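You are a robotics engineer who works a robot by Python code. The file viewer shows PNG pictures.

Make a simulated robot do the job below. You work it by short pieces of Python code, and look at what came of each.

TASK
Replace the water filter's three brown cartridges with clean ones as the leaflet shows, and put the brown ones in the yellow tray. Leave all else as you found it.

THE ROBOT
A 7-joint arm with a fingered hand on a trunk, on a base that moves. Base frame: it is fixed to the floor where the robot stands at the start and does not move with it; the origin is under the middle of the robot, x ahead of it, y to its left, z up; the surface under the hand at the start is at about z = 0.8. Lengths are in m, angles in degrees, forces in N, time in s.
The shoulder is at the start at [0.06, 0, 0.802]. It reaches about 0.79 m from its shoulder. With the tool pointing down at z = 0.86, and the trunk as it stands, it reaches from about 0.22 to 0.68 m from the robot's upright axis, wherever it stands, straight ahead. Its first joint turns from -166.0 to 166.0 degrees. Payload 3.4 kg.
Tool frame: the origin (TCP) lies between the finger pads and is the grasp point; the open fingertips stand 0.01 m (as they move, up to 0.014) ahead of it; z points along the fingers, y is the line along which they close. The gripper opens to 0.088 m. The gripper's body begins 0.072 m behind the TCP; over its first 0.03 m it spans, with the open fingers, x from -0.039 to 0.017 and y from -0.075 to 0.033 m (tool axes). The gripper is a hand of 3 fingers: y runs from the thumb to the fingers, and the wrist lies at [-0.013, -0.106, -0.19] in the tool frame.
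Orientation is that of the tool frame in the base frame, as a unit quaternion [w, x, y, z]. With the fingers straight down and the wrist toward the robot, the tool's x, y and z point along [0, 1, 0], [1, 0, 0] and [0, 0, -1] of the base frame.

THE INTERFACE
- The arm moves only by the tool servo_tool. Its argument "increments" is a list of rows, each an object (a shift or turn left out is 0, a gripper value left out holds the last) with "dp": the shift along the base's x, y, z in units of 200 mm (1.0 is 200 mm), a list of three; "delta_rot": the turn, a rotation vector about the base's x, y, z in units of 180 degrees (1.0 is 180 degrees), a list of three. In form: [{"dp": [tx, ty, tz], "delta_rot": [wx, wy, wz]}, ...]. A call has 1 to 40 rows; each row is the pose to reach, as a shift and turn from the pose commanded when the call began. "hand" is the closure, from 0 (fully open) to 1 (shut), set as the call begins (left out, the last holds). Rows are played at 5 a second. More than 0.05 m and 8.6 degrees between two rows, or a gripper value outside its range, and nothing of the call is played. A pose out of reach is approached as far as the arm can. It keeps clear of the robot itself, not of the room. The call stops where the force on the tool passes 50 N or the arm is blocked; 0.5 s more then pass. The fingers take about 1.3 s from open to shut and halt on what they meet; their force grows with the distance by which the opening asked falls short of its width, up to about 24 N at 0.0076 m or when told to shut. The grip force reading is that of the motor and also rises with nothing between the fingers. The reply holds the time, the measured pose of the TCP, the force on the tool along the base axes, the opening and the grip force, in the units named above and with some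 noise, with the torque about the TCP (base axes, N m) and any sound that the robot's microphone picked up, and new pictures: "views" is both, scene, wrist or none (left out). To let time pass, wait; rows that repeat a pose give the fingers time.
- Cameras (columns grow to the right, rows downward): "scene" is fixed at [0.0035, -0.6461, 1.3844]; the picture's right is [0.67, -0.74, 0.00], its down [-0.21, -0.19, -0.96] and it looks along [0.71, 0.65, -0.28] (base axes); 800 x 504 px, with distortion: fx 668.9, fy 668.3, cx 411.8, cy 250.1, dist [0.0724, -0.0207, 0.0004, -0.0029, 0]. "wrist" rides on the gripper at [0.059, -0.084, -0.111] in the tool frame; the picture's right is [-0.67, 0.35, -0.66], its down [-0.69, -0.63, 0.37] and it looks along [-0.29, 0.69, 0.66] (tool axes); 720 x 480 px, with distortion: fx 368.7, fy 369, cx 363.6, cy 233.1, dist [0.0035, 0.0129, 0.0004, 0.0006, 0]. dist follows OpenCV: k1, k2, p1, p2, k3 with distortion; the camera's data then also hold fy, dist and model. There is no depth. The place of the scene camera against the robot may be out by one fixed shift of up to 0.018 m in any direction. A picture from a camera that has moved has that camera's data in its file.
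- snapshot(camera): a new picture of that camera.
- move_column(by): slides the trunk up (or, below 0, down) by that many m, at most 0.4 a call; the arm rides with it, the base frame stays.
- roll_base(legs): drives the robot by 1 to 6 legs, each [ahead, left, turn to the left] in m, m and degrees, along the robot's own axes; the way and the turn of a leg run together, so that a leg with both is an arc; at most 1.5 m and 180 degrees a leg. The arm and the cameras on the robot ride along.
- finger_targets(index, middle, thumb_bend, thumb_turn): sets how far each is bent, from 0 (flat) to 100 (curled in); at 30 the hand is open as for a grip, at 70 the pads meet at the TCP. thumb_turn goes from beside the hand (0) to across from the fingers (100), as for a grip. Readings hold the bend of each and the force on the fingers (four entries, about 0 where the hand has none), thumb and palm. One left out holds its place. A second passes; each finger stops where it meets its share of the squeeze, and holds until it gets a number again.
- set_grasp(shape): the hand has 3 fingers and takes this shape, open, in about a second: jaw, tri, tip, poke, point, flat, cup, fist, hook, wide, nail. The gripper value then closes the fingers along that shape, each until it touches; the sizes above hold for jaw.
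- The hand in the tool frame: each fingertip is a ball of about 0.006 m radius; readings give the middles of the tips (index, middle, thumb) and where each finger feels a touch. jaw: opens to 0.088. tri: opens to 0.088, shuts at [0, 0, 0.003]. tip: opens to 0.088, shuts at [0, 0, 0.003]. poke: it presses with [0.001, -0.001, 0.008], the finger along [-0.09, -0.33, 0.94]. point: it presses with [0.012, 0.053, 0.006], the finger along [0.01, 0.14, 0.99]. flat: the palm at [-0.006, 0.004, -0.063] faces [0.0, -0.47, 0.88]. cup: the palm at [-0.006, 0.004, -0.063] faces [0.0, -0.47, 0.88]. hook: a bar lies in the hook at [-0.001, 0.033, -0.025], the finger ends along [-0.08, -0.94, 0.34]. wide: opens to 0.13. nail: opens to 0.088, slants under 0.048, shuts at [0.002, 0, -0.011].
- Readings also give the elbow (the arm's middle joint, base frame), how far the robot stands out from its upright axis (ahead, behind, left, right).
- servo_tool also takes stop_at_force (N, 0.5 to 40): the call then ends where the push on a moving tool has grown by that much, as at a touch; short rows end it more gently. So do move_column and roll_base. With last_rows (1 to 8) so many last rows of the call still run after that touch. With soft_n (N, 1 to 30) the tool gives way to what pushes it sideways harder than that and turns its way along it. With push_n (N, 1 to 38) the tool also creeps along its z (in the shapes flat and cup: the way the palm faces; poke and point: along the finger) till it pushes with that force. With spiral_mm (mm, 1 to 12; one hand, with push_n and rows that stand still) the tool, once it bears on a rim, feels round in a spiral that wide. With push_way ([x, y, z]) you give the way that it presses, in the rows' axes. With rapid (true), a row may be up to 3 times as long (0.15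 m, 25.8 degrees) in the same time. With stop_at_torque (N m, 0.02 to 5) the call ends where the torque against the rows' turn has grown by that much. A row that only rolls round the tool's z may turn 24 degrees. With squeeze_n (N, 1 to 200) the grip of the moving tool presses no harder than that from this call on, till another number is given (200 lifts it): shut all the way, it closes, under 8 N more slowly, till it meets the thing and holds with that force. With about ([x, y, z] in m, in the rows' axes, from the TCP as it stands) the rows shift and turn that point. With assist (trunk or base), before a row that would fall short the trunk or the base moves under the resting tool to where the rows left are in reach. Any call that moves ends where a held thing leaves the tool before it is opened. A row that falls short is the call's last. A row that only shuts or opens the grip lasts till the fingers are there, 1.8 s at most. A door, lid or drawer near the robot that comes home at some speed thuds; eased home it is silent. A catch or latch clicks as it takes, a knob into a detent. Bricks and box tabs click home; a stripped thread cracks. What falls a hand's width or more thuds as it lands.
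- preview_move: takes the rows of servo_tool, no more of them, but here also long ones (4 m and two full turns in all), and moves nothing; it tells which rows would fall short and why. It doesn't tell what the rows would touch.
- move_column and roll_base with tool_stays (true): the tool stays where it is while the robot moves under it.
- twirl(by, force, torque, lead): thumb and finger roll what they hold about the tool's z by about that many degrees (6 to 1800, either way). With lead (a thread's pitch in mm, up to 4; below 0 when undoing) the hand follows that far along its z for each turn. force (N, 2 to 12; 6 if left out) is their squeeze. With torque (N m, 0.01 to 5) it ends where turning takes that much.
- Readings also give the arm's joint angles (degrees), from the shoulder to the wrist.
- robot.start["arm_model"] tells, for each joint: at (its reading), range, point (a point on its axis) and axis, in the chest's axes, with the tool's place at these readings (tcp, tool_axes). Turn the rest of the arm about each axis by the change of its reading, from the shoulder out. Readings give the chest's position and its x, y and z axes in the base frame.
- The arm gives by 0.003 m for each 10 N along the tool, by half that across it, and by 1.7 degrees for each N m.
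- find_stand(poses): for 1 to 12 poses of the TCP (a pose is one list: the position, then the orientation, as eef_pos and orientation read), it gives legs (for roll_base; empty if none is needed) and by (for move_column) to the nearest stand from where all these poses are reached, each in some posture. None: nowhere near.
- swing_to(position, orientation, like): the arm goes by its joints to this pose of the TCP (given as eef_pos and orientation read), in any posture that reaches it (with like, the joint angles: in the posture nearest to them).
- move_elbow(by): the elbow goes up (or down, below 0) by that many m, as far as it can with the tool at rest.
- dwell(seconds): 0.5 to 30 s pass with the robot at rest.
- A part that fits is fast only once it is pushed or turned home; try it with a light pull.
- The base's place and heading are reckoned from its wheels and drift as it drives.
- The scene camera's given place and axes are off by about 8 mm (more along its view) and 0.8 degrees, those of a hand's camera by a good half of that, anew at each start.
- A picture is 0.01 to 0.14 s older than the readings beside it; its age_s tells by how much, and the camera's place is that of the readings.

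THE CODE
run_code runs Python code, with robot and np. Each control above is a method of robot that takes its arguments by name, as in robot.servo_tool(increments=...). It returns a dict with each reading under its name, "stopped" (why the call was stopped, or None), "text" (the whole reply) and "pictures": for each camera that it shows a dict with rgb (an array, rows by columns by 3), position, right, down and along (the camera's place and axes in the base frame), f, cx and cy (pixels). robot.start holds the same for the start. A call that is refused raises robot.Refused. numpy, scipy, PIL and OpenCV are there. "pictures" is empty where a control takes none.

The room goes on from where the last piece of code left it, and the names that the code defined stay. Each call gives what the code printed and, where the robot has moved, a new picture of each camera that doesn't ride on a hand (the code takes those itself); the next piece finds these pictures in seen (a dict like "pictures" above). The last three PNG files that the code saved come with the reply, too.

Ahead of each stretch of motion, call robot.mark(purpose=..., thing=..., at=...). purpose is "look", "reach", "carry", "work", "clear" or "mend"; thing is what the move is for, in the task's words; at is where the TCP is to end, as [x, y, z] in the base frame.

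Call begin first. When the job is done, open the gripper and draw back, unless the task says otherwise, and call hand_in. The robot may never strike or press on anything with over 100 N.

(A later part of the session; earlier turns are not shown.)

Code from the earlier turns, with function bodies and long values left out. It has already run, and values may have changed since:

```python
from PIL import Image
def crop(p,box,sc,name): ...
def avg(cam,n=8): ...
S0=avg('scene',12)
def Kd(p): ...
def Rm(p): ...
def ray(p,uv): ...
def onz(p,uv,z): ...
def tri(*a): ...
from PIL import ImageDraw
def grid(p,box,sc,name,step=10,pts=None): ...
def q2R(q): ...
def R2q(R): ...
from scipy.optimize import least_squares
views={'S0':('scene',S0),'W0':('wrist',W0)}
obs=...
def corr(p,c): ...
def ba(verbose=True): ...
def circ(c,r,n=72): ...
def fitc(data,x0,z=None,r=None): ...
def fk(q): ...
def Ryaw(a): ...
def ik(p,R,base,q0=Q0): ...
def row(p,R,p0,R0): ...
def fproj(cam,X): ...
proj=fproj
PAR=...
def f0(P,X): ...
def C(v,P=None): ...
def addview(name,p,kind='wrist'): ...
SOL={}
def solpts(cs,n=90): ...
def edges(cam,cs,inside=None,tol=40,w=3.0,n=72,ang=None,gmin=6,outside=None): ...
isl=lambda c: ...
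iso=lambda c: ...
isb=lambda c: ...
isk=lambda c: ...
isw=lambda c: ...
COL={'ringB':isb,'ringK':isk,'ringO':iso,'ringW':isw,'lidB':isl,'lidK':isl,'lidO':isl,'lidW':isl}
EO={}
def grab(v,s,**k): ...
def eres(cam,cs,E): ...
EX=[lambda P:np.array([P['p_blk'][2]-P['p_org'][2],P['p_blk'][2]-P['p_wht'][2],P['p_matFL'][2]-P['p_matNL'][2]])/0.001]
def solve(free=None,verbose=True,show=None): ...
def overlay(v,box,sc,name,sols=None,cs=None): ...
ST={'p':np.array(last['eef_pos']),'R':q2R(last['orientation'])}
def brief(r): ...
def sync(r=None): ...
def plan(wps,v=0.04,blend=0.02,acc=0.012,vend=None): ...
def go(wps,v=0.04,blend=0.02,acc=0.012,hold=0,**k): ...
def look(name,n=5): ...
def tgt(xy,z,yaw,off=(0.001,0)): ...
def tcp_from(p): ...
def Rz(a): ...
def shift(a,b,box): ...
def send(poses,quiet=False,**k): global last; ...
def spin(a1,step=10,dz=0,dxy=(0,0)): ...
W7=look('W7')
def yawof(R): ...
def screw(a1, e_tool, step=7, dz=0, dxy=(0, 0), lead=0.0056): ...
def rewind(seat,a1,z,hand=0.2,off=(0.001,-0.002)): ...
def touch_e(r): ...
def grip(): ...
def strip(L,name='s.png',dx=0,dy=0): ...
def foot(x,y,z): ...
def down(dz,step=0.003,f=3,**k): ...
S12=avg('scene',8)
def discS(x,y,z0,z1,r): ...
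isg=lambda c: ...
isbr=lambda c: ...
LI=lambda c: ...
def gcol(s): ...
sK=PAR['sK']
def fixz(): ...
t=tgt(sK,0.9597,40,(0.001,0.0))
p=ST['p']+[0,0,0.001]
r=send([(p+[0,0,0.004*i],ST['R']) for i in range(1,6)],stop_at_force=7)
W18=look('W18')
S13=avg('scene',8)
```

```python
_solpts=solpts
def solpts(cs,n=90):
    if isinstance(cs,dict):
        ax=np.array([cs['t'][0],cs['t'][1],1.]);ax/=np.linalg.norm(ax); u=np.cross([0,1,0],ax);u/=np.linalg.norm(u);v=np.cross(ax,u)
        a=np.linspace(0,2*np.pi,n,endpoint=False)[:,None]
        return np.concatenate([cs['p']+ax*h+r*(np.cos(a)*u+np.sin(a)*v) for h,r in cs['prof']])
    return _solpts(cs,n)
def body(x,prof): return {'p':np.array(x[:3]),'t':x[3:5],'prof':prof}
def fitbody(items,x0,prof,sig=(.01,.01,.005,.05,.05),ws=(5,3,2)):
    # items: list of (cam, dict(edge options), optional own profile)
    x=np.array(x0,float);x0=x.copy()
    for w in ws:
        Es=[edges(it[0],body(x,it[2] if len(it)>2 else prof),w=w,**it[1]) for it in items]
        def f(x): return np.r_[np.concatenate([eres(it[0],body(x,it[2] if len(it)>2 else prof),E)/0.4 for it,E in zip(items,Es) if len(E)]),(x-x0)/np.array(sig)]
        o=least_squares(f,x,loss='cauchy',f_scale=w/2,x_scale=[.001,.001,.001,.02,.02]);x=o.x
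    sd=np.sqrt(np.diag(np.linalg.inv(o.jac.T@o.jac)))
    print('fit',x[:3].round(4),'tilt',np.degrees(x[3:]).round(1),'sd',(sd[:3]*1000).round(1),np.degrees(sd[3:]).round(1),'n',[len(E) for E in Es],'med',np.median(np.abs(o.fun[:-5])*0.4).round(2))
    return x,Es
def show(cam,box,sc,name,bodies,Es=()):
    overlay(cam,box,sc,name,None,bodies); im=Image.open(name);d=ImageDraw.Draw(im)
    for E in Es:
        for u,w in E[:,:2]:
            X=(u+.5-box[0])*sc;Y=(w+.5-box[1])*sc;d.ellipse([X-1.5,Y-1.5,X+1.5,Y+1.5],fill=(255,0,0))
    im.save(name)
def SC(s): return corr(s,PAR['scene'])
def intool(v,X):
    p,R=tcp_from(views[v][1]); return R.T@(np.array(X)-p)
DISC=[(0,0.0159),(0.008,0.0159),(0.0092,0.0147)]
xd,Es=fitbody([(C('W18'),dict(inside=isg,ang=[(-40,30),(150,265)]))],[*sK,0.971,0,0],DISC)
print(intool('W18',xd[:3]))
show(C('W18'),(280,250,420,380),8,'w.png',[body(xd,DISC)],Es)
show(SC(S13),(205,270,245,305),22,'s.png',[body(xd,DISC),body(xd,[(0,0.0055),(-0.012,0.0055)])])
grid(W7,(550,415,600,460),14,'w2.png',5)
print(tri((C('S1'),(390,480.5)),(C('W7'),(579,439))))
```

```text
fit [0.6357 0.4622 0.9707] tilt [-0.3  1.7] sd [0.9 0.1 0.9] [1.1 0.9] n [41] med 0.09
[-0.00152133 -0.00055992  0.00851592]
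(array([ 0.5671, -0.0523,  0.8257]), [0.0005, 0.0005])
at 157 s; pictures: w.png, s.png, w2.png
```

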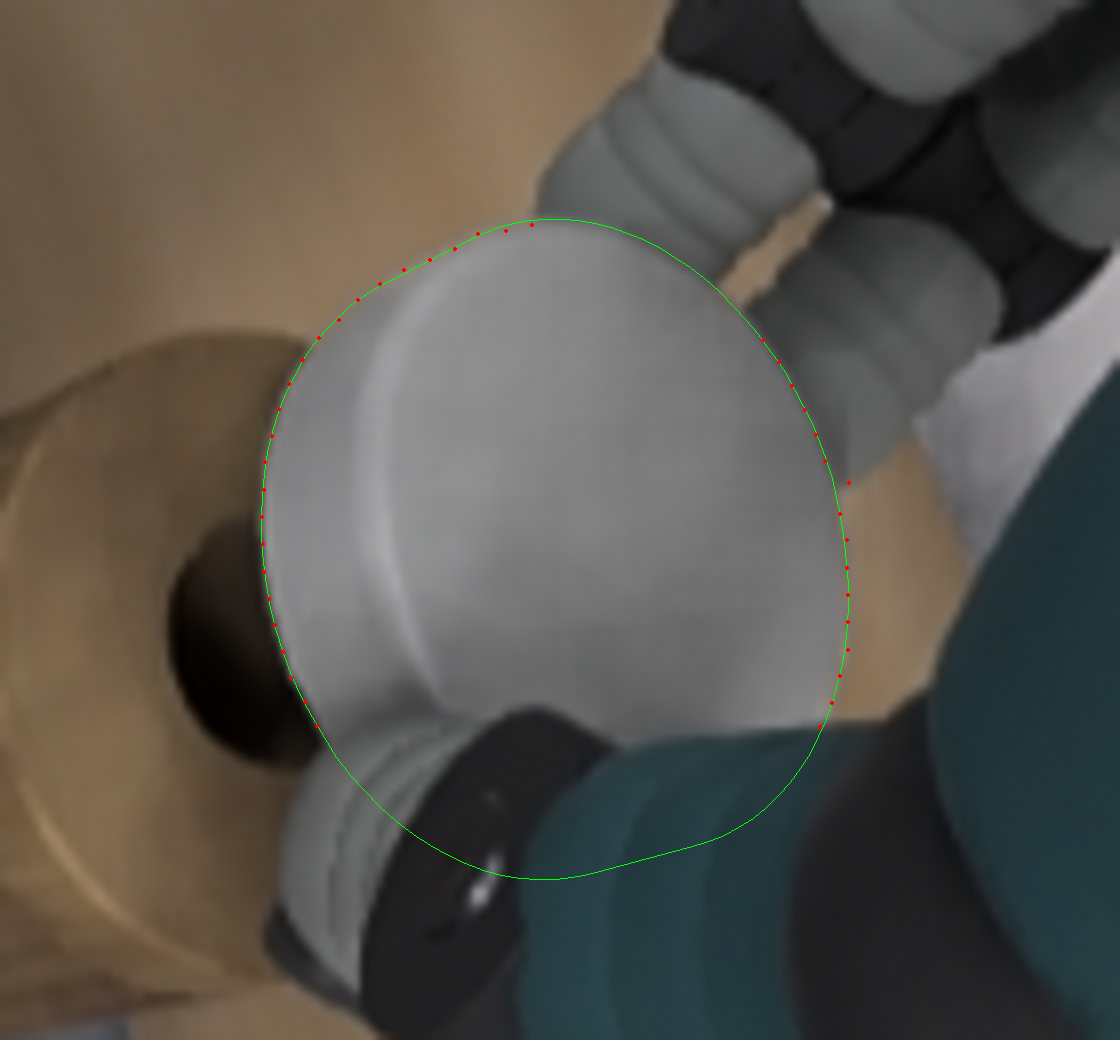

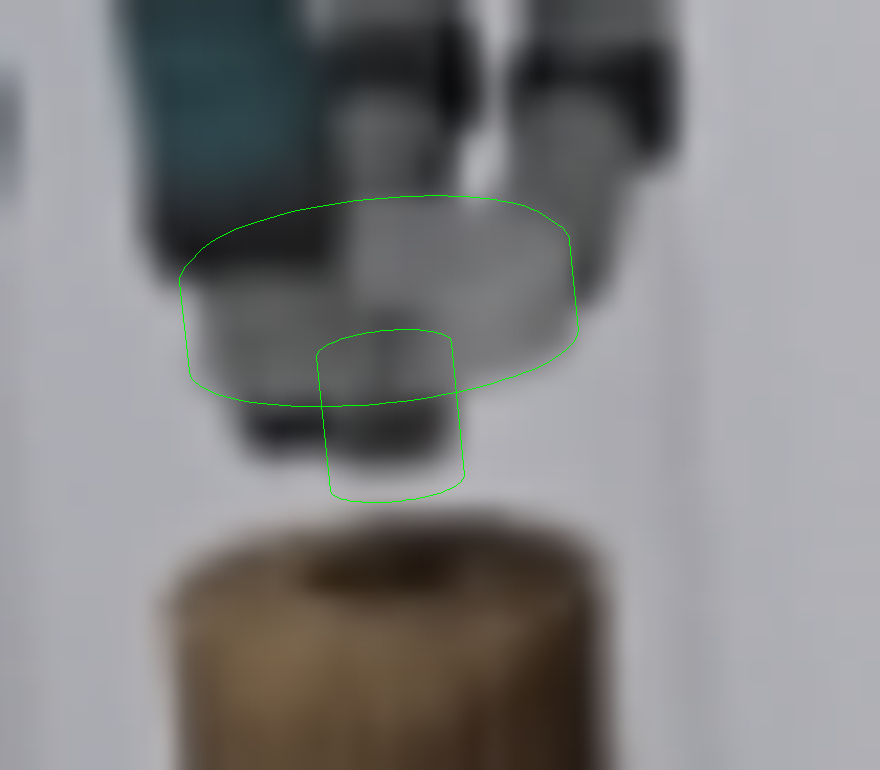

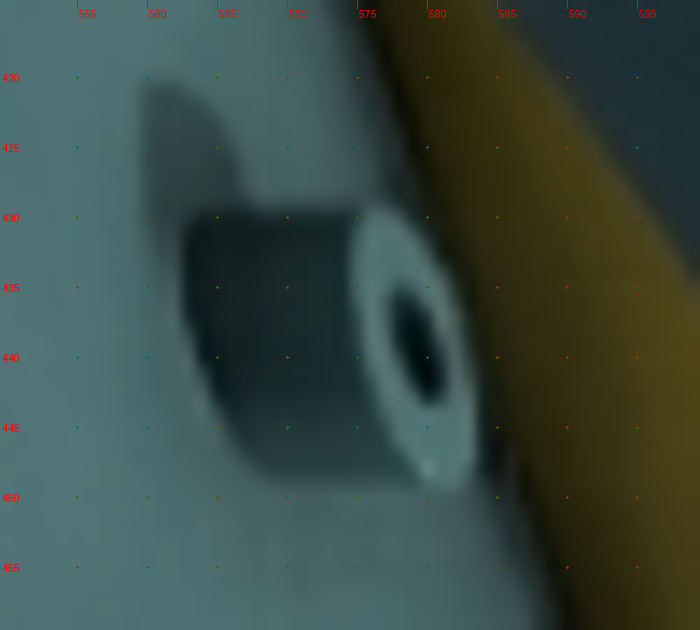

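```python
SOCK=np.array([0.5671,-0.0523,0.8257])
robot.mark(purpose='carry',thing='grey disc',at=[0.567,-0.052,0.835])
p=ST['p'].copy()
wps=[(p+[0,-0.01,0.025],38),([0.575,0.25,1.01],20),([0.567,0.0,0.97],0),(tgt(SOCK,0.875,-3,(0.0015,0.0005)),-3)]
ps=plan(wps,v=0.045,blend=0.04)
print(robot.preview_move(increments=[row(p,R,ST['p'],ST['R']) for p,R in ps])['text'])
r=send(ps)
W19=look('W19'); 
SOCKP=[(0,0.013),(-0.018,0.013)]
show(C('W19'),(0,0,720,480),2,'w.png',[body([*SOCK,0,0],SOCKP),body([*SOCK,0,0],[(0,0.0055)])])
```

```text
every row is in reach
fingertips at the last pose, as now bent (base frame): [[0.587, -0.047, 0.871], [0.585, -0.061, 0.871], [0.548, -0.05, 0.871]]
{'time_s': 160.9, 'stopped': None, 'eef_pos': [0.5667, -0.0528, 0.8763], 'ft_force': [0.6, 0.1, -0.7], 'moment': [0.01, -0.01, 0.0], 'gripper_width': 0.0241, 'gripper_force': 8.0, 'finger forces': [4.9, 2.3, 0.1, 0.0, 7.0, 0.0], 'joint angles': [39.1, 48.3, -8.8, 72.2, 49.3, 40.1, -73.2]} yaw -2.6 z [-0.001  0.001 -1.   ]
   > touch: [[0.0041, 0.0141, 0.0038], [-0.0077, 0.013, 0.0032], [-0.001, -0.0156, 0.0032]]
   > joints allow a turn about the tool's z of: [120.0, -40.0]
at 161 s; pictures: scene, w.png
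```

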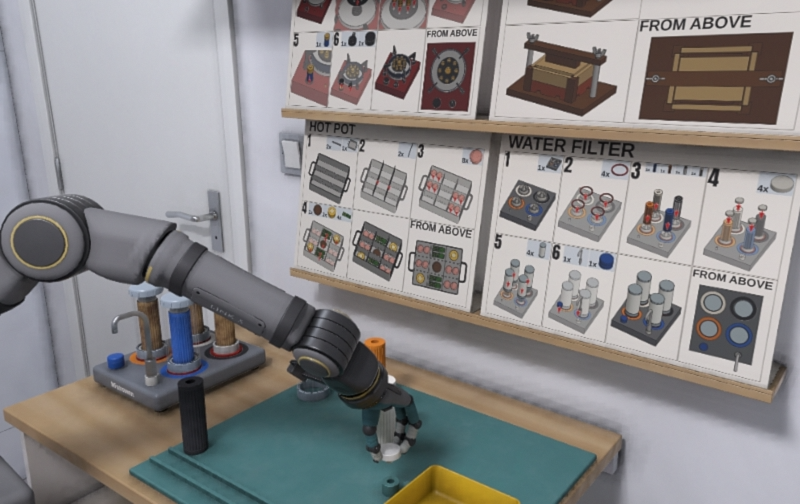

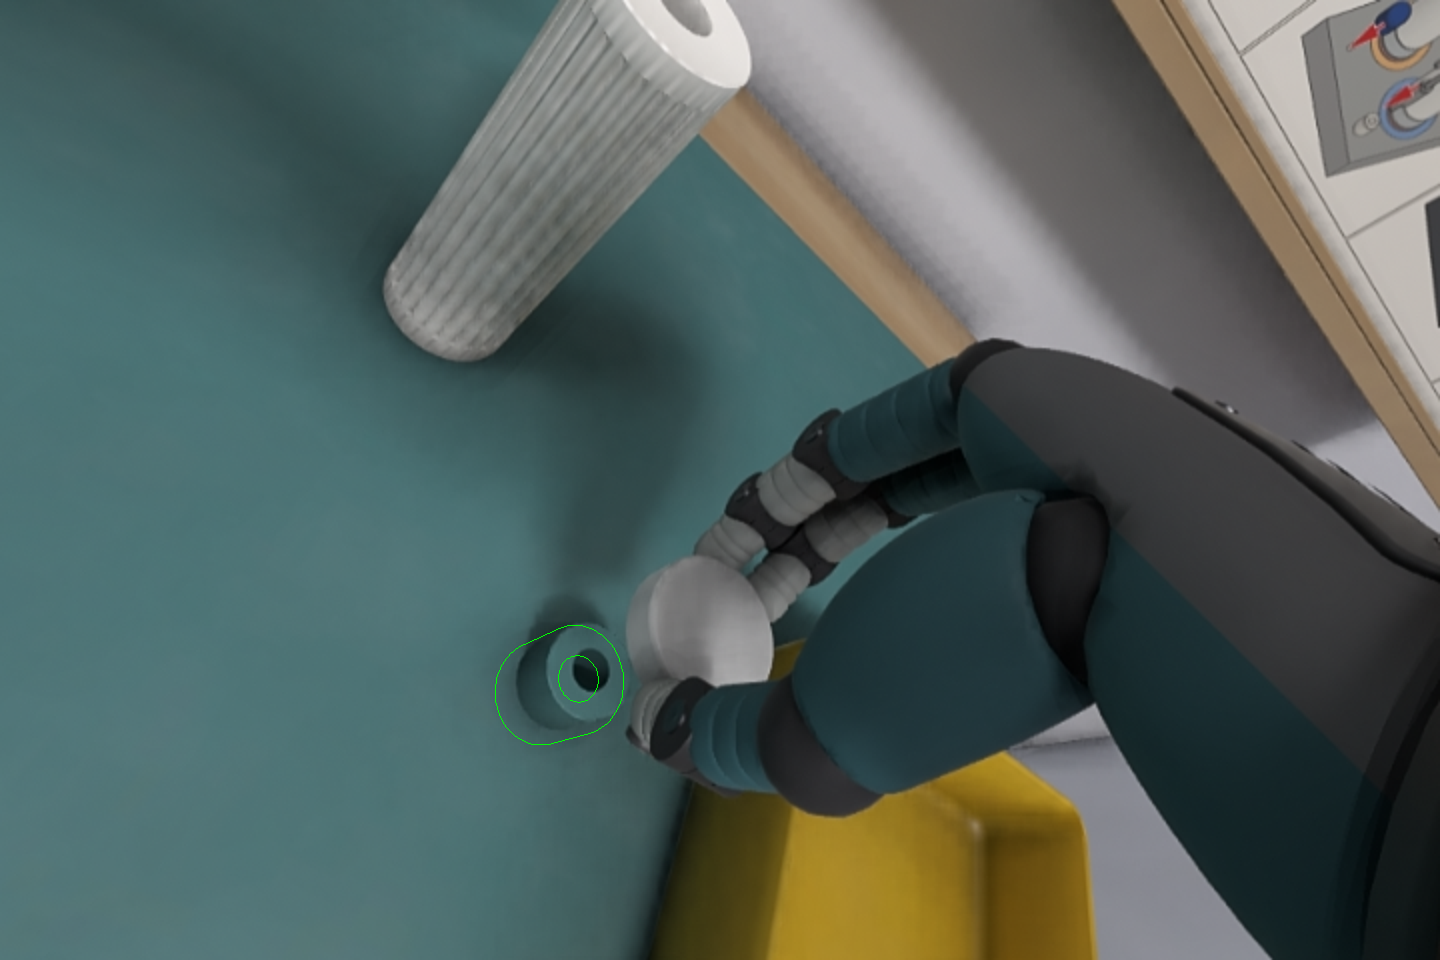

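```python
S14=avg('scene',16)
grid(W19,(245,290,335,380),12,'w.png',5)
grid(S14,(365,430,415,503),15,'s.png',5)
grid(W19,(170,0,390,190),5,'w2.png',10)
```

```text
at 161 s; pictures: w.png, s.png, w2.png
```

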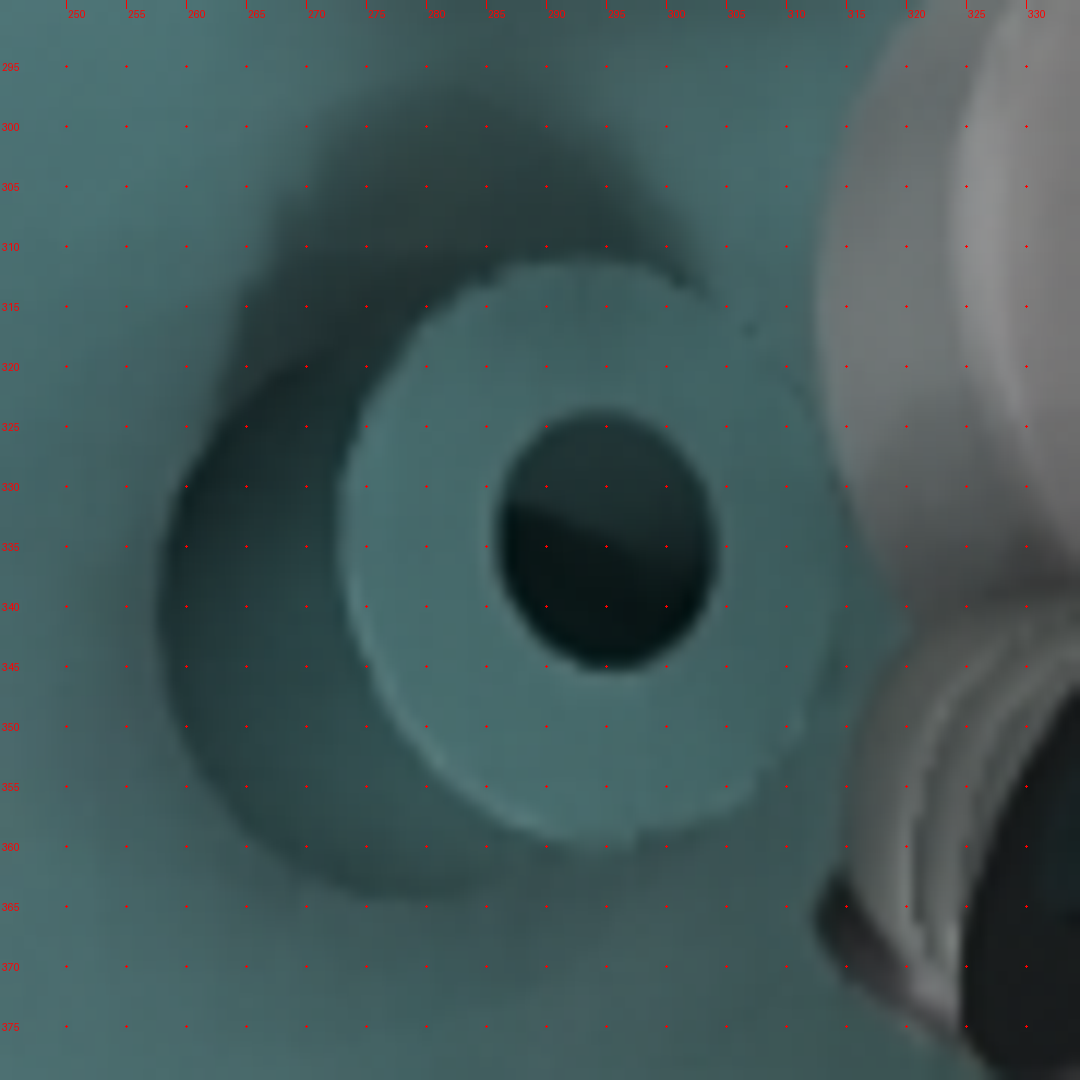

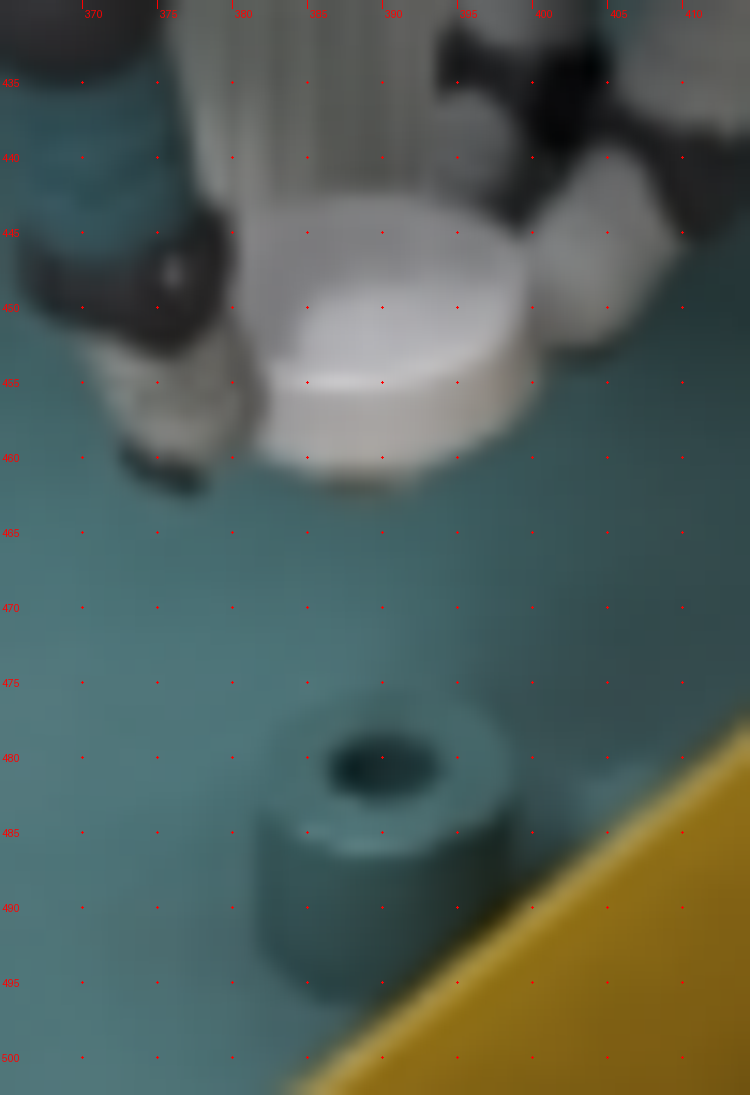

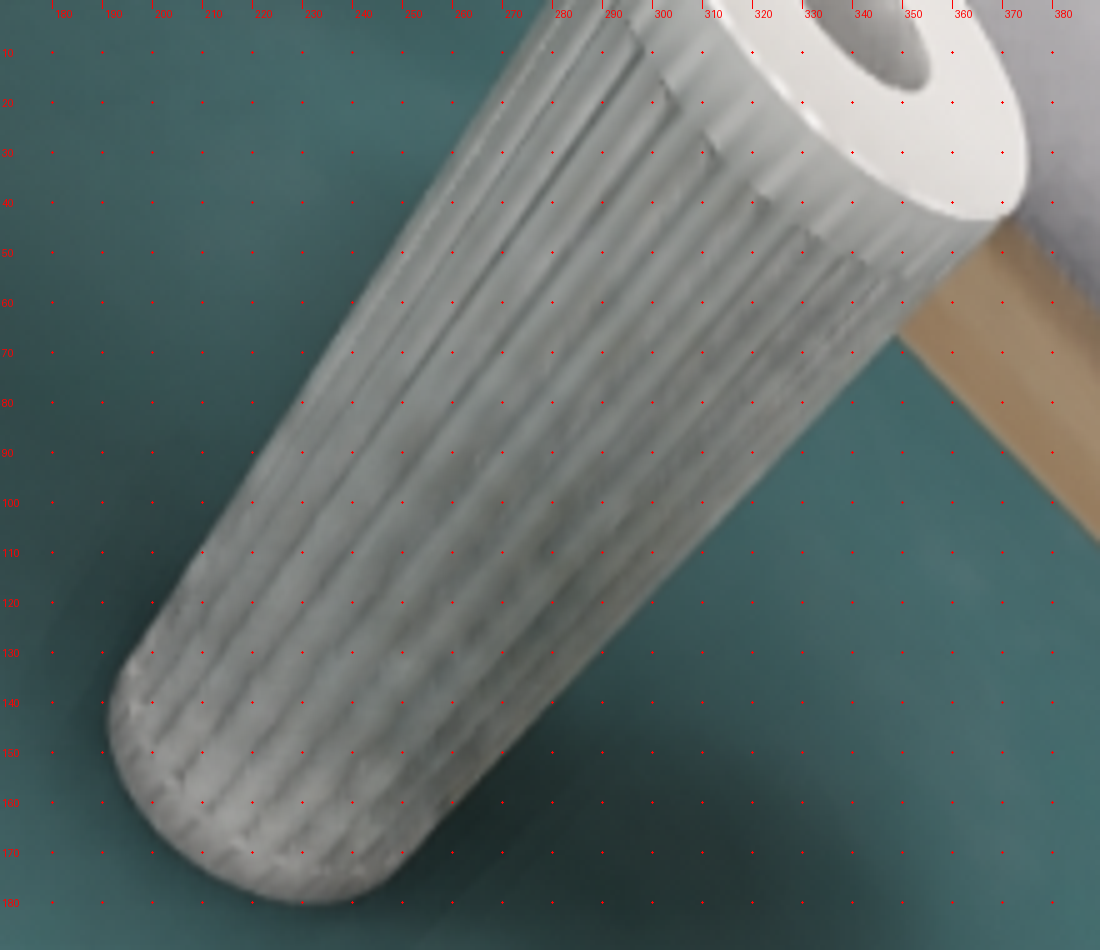

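```python
obs['sock']={'S0':(390.1,480.6),'W19':(295,334.6),'W7':(579.3,439.2)}; PAR['p_sock']=SOCK.copy()
PAR['clen']=np.array([0.8085,0.9212])
def cartS(xy,P): return [(*xy,P['clen'][0],P['cart'][0]),(*xy,P['clen'][1],P['cart'][0])]
for n in('wht','blk','org'): SOL['c_'+n]=lambda P,n=n:cartS(P['p_'+n][:2],P)
EX.append(lambda P:np.array([P['p_wht'][2]-P['clen'][1],P['p_blk'][2]-P['clen'][1],P['p_org'][2]-P['clen'][1]])/0.0003)
CC={'wht':lambda c:np.ptp(c)<22 and c.min()>85,'blk':lambda c:c.max()<62 and np.ptp(c)<14,'org':lambda c:c[0]>1.3*c[1] and c[1]>1.4*c[2]}
solve(verbose=False)
for w in (6,3,2):
    grab('W19','c_wht',w=w,inside=CC['wht'],n=110)
    for n in CC:
        grab('S0','c_'+n,w=min(w,2),inside=CC[n]); grab('W0','c_'+n,w=min(w,2.5),inside=CC[n])
    grab('W1','c_wht',w=min(w,2.5),inside=CC['wht'])
    solve(verbose=w==2,show=['sK','p_wht','p_blk','p_org','p_sock','clen','cart','disc','ring','lid','v_W19'])
overlay('W19',(170,0,390,190),5,'w.png',['c_wht'])
xd,Es=fitbody([(C('W19'),dict(inside=isg,ang=[(-60,50),(150,265)],outside=lambda c:c[1]>c[0]+10)),(SC(S14),dict(inside=isg,outside=lambda c:c[1]>c[0]+15))],[0.567,-0.054,0.868,0,0],DISC)
print(intool('W19',xd[:3]))
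show(SC(S14),(365,430,415,480),15,'s.png',[body(xd,DISC),body(xd,[(0,0.0055),(-0.009,0.0055)])],Es[1:])
```

```text
('e', 'W2', 'lidO') 18 1.22
scene [-10.9   1.2  16. ] [-0.56  1.13  0.39] [1.6 1.4 1.3]
wrist [-0.7 -3.6  0.9] [-0.27  0.1  -0.16] [0.4 0.3 0.5]
sK [0.6337 0.4614] [0.3 0.3]
ring [0.8391 0.0409] [0.6 0. ]
lid [0.9649 0.9783 0.0285] [0.6 0.6 0.1]
p_blk [0.4431 0.2376 0.9211] [0.4 0.4 0.6]
p_org [0.7299 0.1456 0.921 ] [0.6 0.4 0.7]
p_wht [0.6406 0.032  0.9211] [0.5 0.4 0.6]
disc [0.9506 0.9598 0.0159] [0.6 0.6 0.1]
cart [0.0178] [0.]
v_W19 [-0.0002  0.0002 -0.0002  0.0002  0.001  -0.0003] [0.3 0.3 0.3 1.  0.9 0.9]
p_sock [ 0.5701 -0.054   0.8257] [0.6 0.6 0.9]
clen [0.8099 0.921 ] [0.7 0.6]
fit [ 0.5679 -0.0536  0.8671] tilt [-0.4 -0. ] sd [0.2 0.2 0.2] [0.7 0.9] n [27, 24] med 0.11
[-0.00159959 -0.00101903  0.00861839]
at 161 s; pictures: w.png, s.png
```

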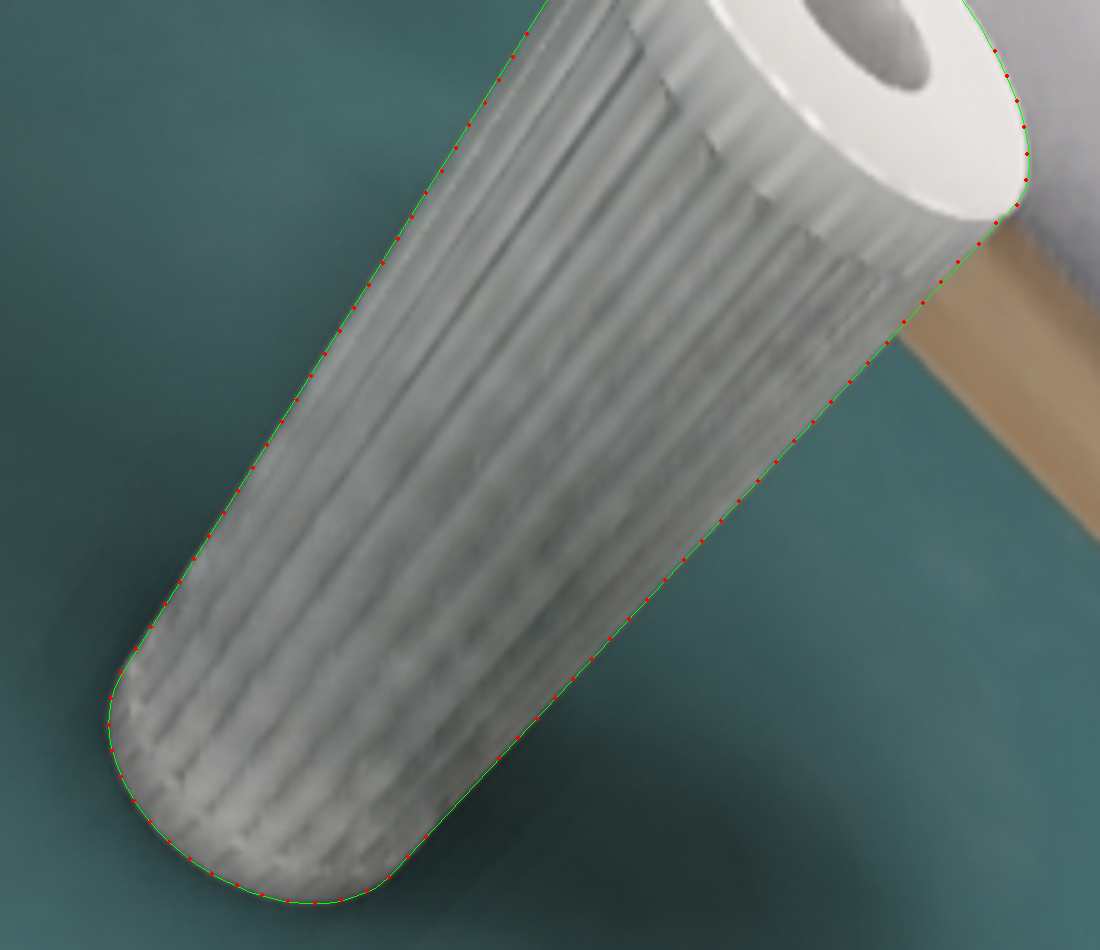

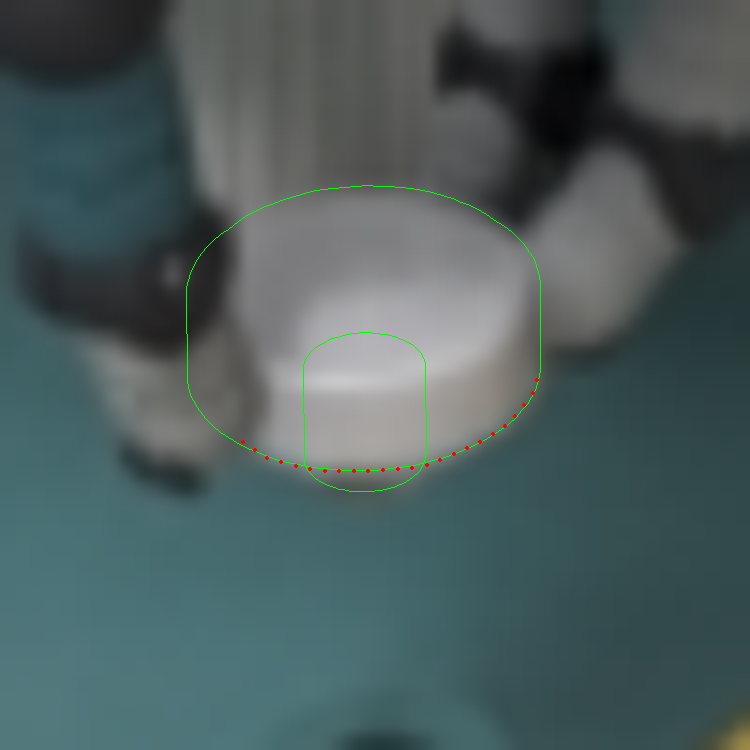

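```python
eD=np.array([-0.0016,-0.001])
pw=PAR['p_wht']
robot.mark(purpose='carry',thing='grey disc',at=[0.641,0.033,0.93])
r=go([([0.575,-0.043,0.955],-5),(tgt(pw,0.965,-10,-eD),-10),(tgt(pw,0.955,-10,-eD),-10)],blend=0.02,hold=1)
W20=look('W20')
HOLE=[(0,0.0066)]
def holefit(v,x0,inside,ang=None):
    return fitbody([(C(v),dict(inside=inside,ang=ang))],x0,HOLE,sig=(.005,.005,.0004,.002,.002))
show(C('W20'),(180,250,420,420),5,'w.png',[body([*pw,0,0],HOLE),body([*pw,0,0],[(0,0.0178),(-0.111,0.0178)])])
```

```text
{'time_s': 163.0, 'stopped': None, 'eef_pos': [0.6421, 0.0324, 0.9536], 'ft_force': [0.4, 0.0, -1.0], 'moment': [0.0, 0.0, -0.02], 'gripper_width': 0.0247, 'gripper_force': 8.2, 'finger forces': [4.9, 2.8, 0.0, 0.0, 7.5, 0.0], 'joint angles': [20.1, 43.0, -17.5, 67.4, 37.4, 40.2, -41.4]} yaw -9.6 z [-0.002 -0.001 -1.   ]
   > touch: [[0.0041, 0.0144, 0.0044], [-0.0084, 0.0144, 0.0032], [-0.0021, -0.0161, 0.003]]
   > joints allow a turn about the tool's z of: [80.0, -40.0]
at 163 s; pictures: scene, w.png
```

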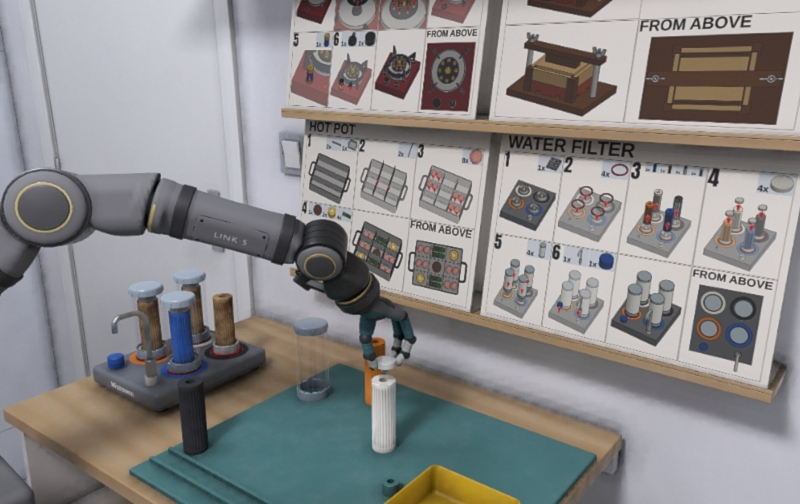

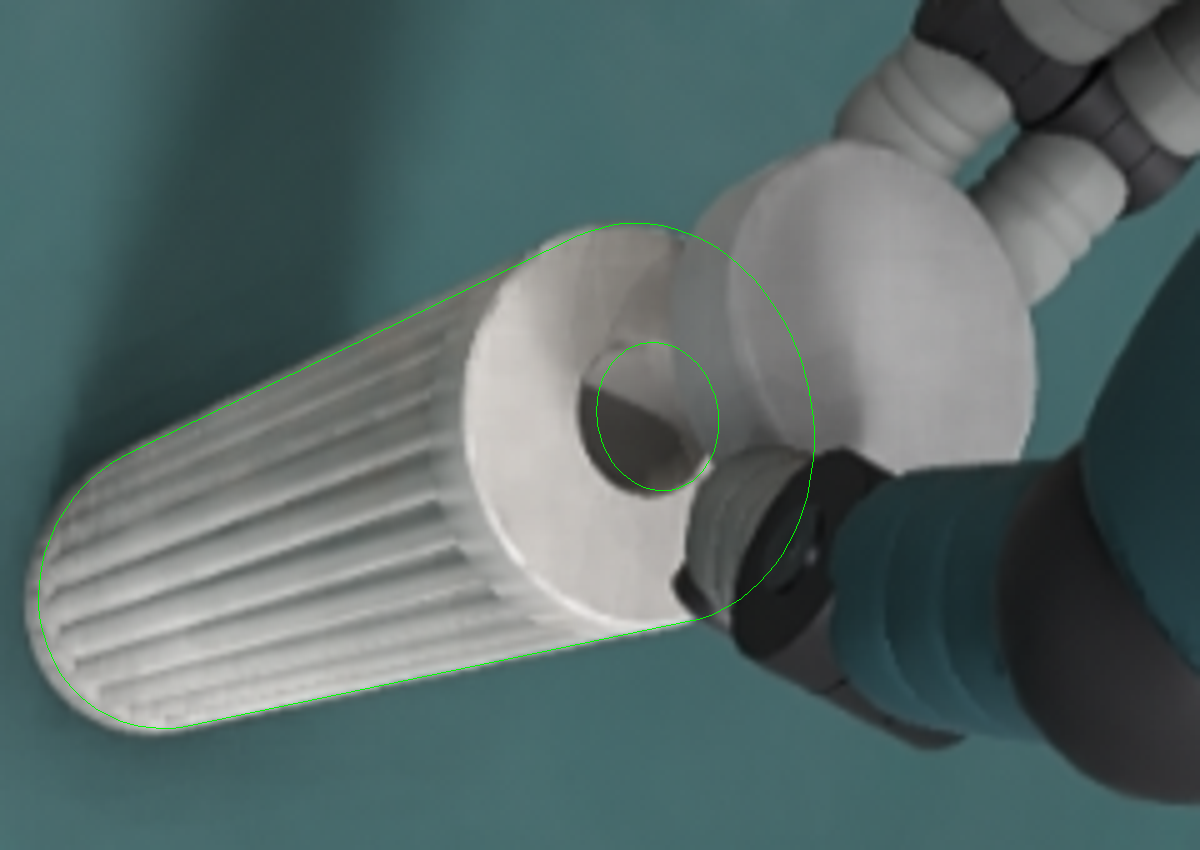

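```python
CART=[(0,0.0178),(-0.111,0.0178)]
xc,Es=fitbody([(C('W20'),dict(inside=CC['wht'],outside=lambda c:c[1]>c[0]+12,n=120))],[*pw,0,0],CART,sig=(.005,.005,.001,.003,.003))
xh,Eh=fitbody([(C('W20'),dict(ang=[(70,190)]))],[*xc[:3],0,0],[(0,0.007)],sig=(.005,.005,.0003,.002,.002),ws=(3,2))
xt,Et=fitbody([(C('W20'),dict(ang=[(95,215)]))],[*xc[:3],0,0],[(0,0.0176)],sig=(.005,.005,.0003,.002,.002),ws=(3,2))
p20,R20=tcp_from(W20)
xd0=p20+R20@[-0.0016,-0.001,0.0086]
xd,Ed=fitbody([(C('W20'),dict(inside=isg,ang=[(-60,50),(150,265)],outside=lambda c:c[1]>c[0]+10))],[*xd0,0,0],DISC,sig=(.005,.005,.0003,.01,.01))
print(xd0,p20)
show(C('W20'),(180,250,420,420),5,'w.png',[body(xc,CART),body(xh,[(0,0.007)]),body(xd,DISC)],Es+Eh+Ed+Et)
S15=avg('scene',10); show(SC(S15),(360,345,410,400),15,'s.png',[body(xc,CART),body(xd,DISC),body(xd,[(0,0.0055),(-0.009,0.0055)])])
```

```text
fit [0.6395 0.0336 0.9211] tilt [-0.1  0.2] sd [0.3 0.3 0.6] [0.1 0.1] n [90] med 0.08
fit [0.6398 0.0334 0.9211] tilt [0. 0.] sd [0.1 0.2 0.3] [0.1 0.1] n [24] med 0.05
fit [0.6394 0.0338 0.9211] tilt [-0. -0.] sd [0.1 0.1 0.3] [0.1 0.1] n [26] med 0.09
fit [0.642  0.031  0.9442] tilt [0.2 2.3] sd [0.3 0.2 0.3] [0.6 1.3] n [23] med 0.18
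[0.64164522 0.0316201  0.9441566 ] [0.64293195 0.0330107  0.95275489]
at 163 s; pictures: w.png, s.png
```

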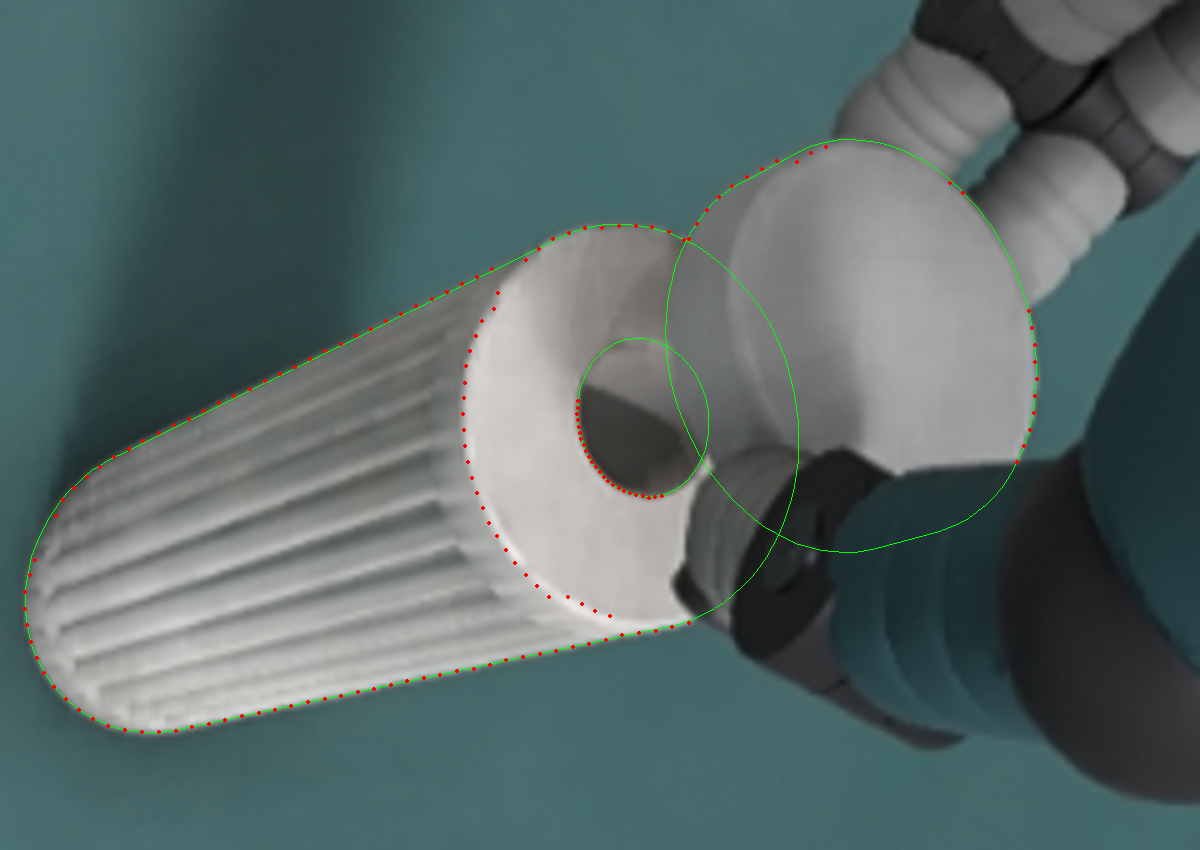

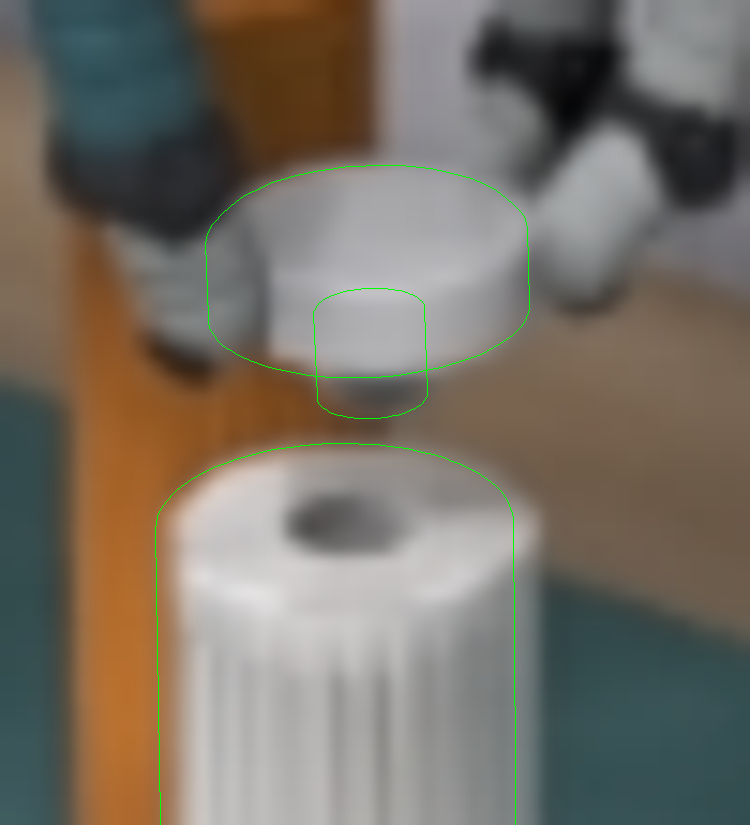

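```python
W21=look('W21'); print(tcp_from(W21)[0],tcp_from(W20)[0])
print(shift(W20,W21,(180,330,260,410)),shift(W20,W21,(360,280,400,340)))
S15=avg('scene',16)
xc,Es=fitbody([(C('W21'),dict(inside=CC['wht'],outside=lambda c:c[1]>c[0]+12,n=120))],[*pw,0,0],CART,sig=(.005,.005,.01,.003,.003))
xs,Es2=fitbody([(SC(S15),dict(inside=CC['wht'],n=120))],[*pw,0,0],CART,sig=(.005,.005,.0003,.003,.003),ws=(3,2))
print(PAR['p_wht'],proj(SC(S15),PAR['p_wht']),proj(C('S0'),PAR['p_wht']))
im=Image.new('RGB',(1200,700))
for i,s in enumerate((S0,S15)): im.paste(Image.fromarray(s['rgb']).crop((364,352,404,400)).resize((600,720),Image.BICUBIC),(600*i,0))
im.save('s.png')
```

```text
[0.64293195 0.0330107  0.95275489] [0.64293195 0.0330107  0.95275489]
[ 0.   -0.    1.01  0.17] [0.   0.   1.01 0.09]
fit [0.6395 0.0337 0.9212] tilt [-0.1  0.2] sd [0.4 0.3 0.7] [0.2 0.1] n [90] med 0.08
fit [0.6404 0.0318 0.9212] tilt [0. 0.] sd [0.5 0.5 0.3] [0.1 0.1] n [120] med 0.11
[0.64060903 0.03199511 0.92108633] [[383.08695416 379.54131625]] [[383.08695416 379.54131625]]
at 163 s; pictures: s.png
```

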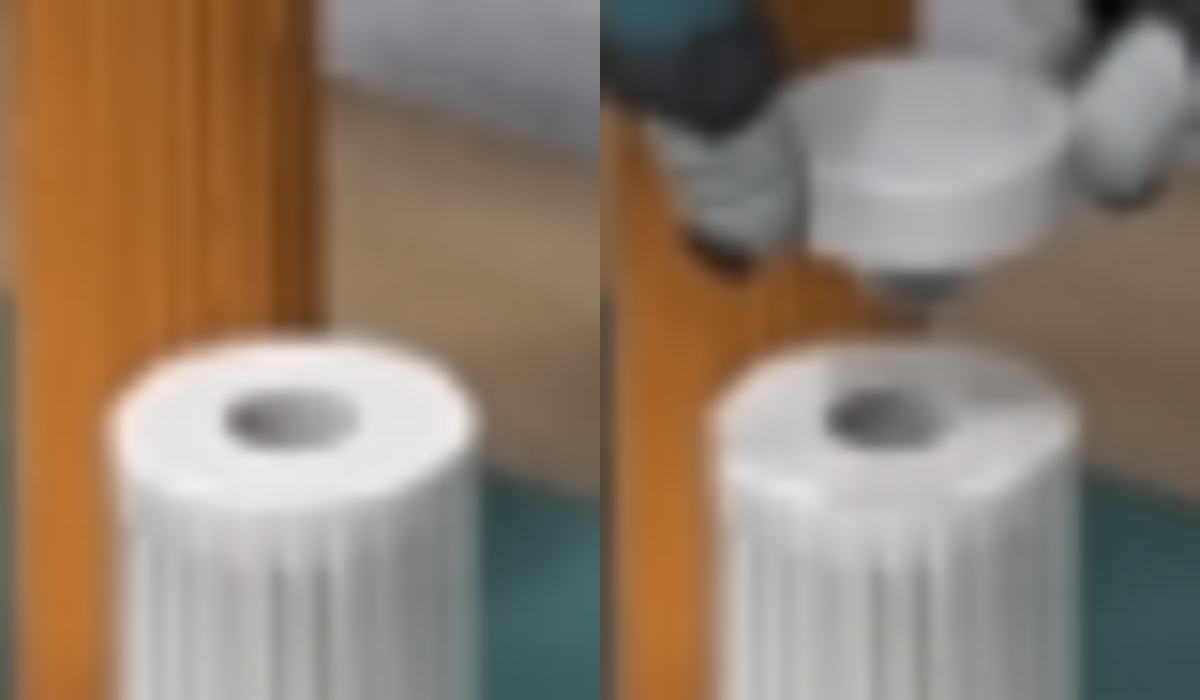

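```python
p=ST['p']+[-0.0016,0.0018,0]
ps=[(p-[0,0,d],ST['R']) for d in (0.003,0.007,0.010,0.013,0.016,0.019,0.021,0.023,0.025)]
r=send(ps,stop_at_force=2.5)
W22=look('W22'); crop(W22,(220,230,440,420),5,'w.png')
S16=avg('scene',8); crop(S16,(360,345,410,400),15,'s.png')
```

```text
{'time_s': 165.5, 'stopped': "stopped in row 9: the force on the tool changed by as much as was asked; the commanded pose now lies on the row's line, as far along as the tool got", 'eef_pos': [0.6393, 0.0356, 0.9312], 'ft_force': [0.9, 0.4, 1.0], 'moment': [-0.06, -0.02, 0.01], 'gripper_width': 0.0247, 'gripper_force': 8.6, 'finger forces': [4.9, 3.8, 0.0, 0.0, 7.2, 0.1], 'joint angles': [20.6, 43.5, -15.9, 70.7, 38.6, 36.4, -43.8]} yaw -9.5 z [ 0.001 -0.002 -1.   ]
   > touch: [[0.0046, 0.0141, 0.0025], [-0.0083, 0.0141, 0.0053], [-0.0003, -0.0162, 0.0029]]
   > joints allow a turn about the tool's z of: [90.0, -40.0]
   > stopped in row 9: the force on the tool changed by as much as was asked; the commanded pose now lies on the row's line, as far along as the tool got
at 165 s; pictures: scene, w.png, s.png
```

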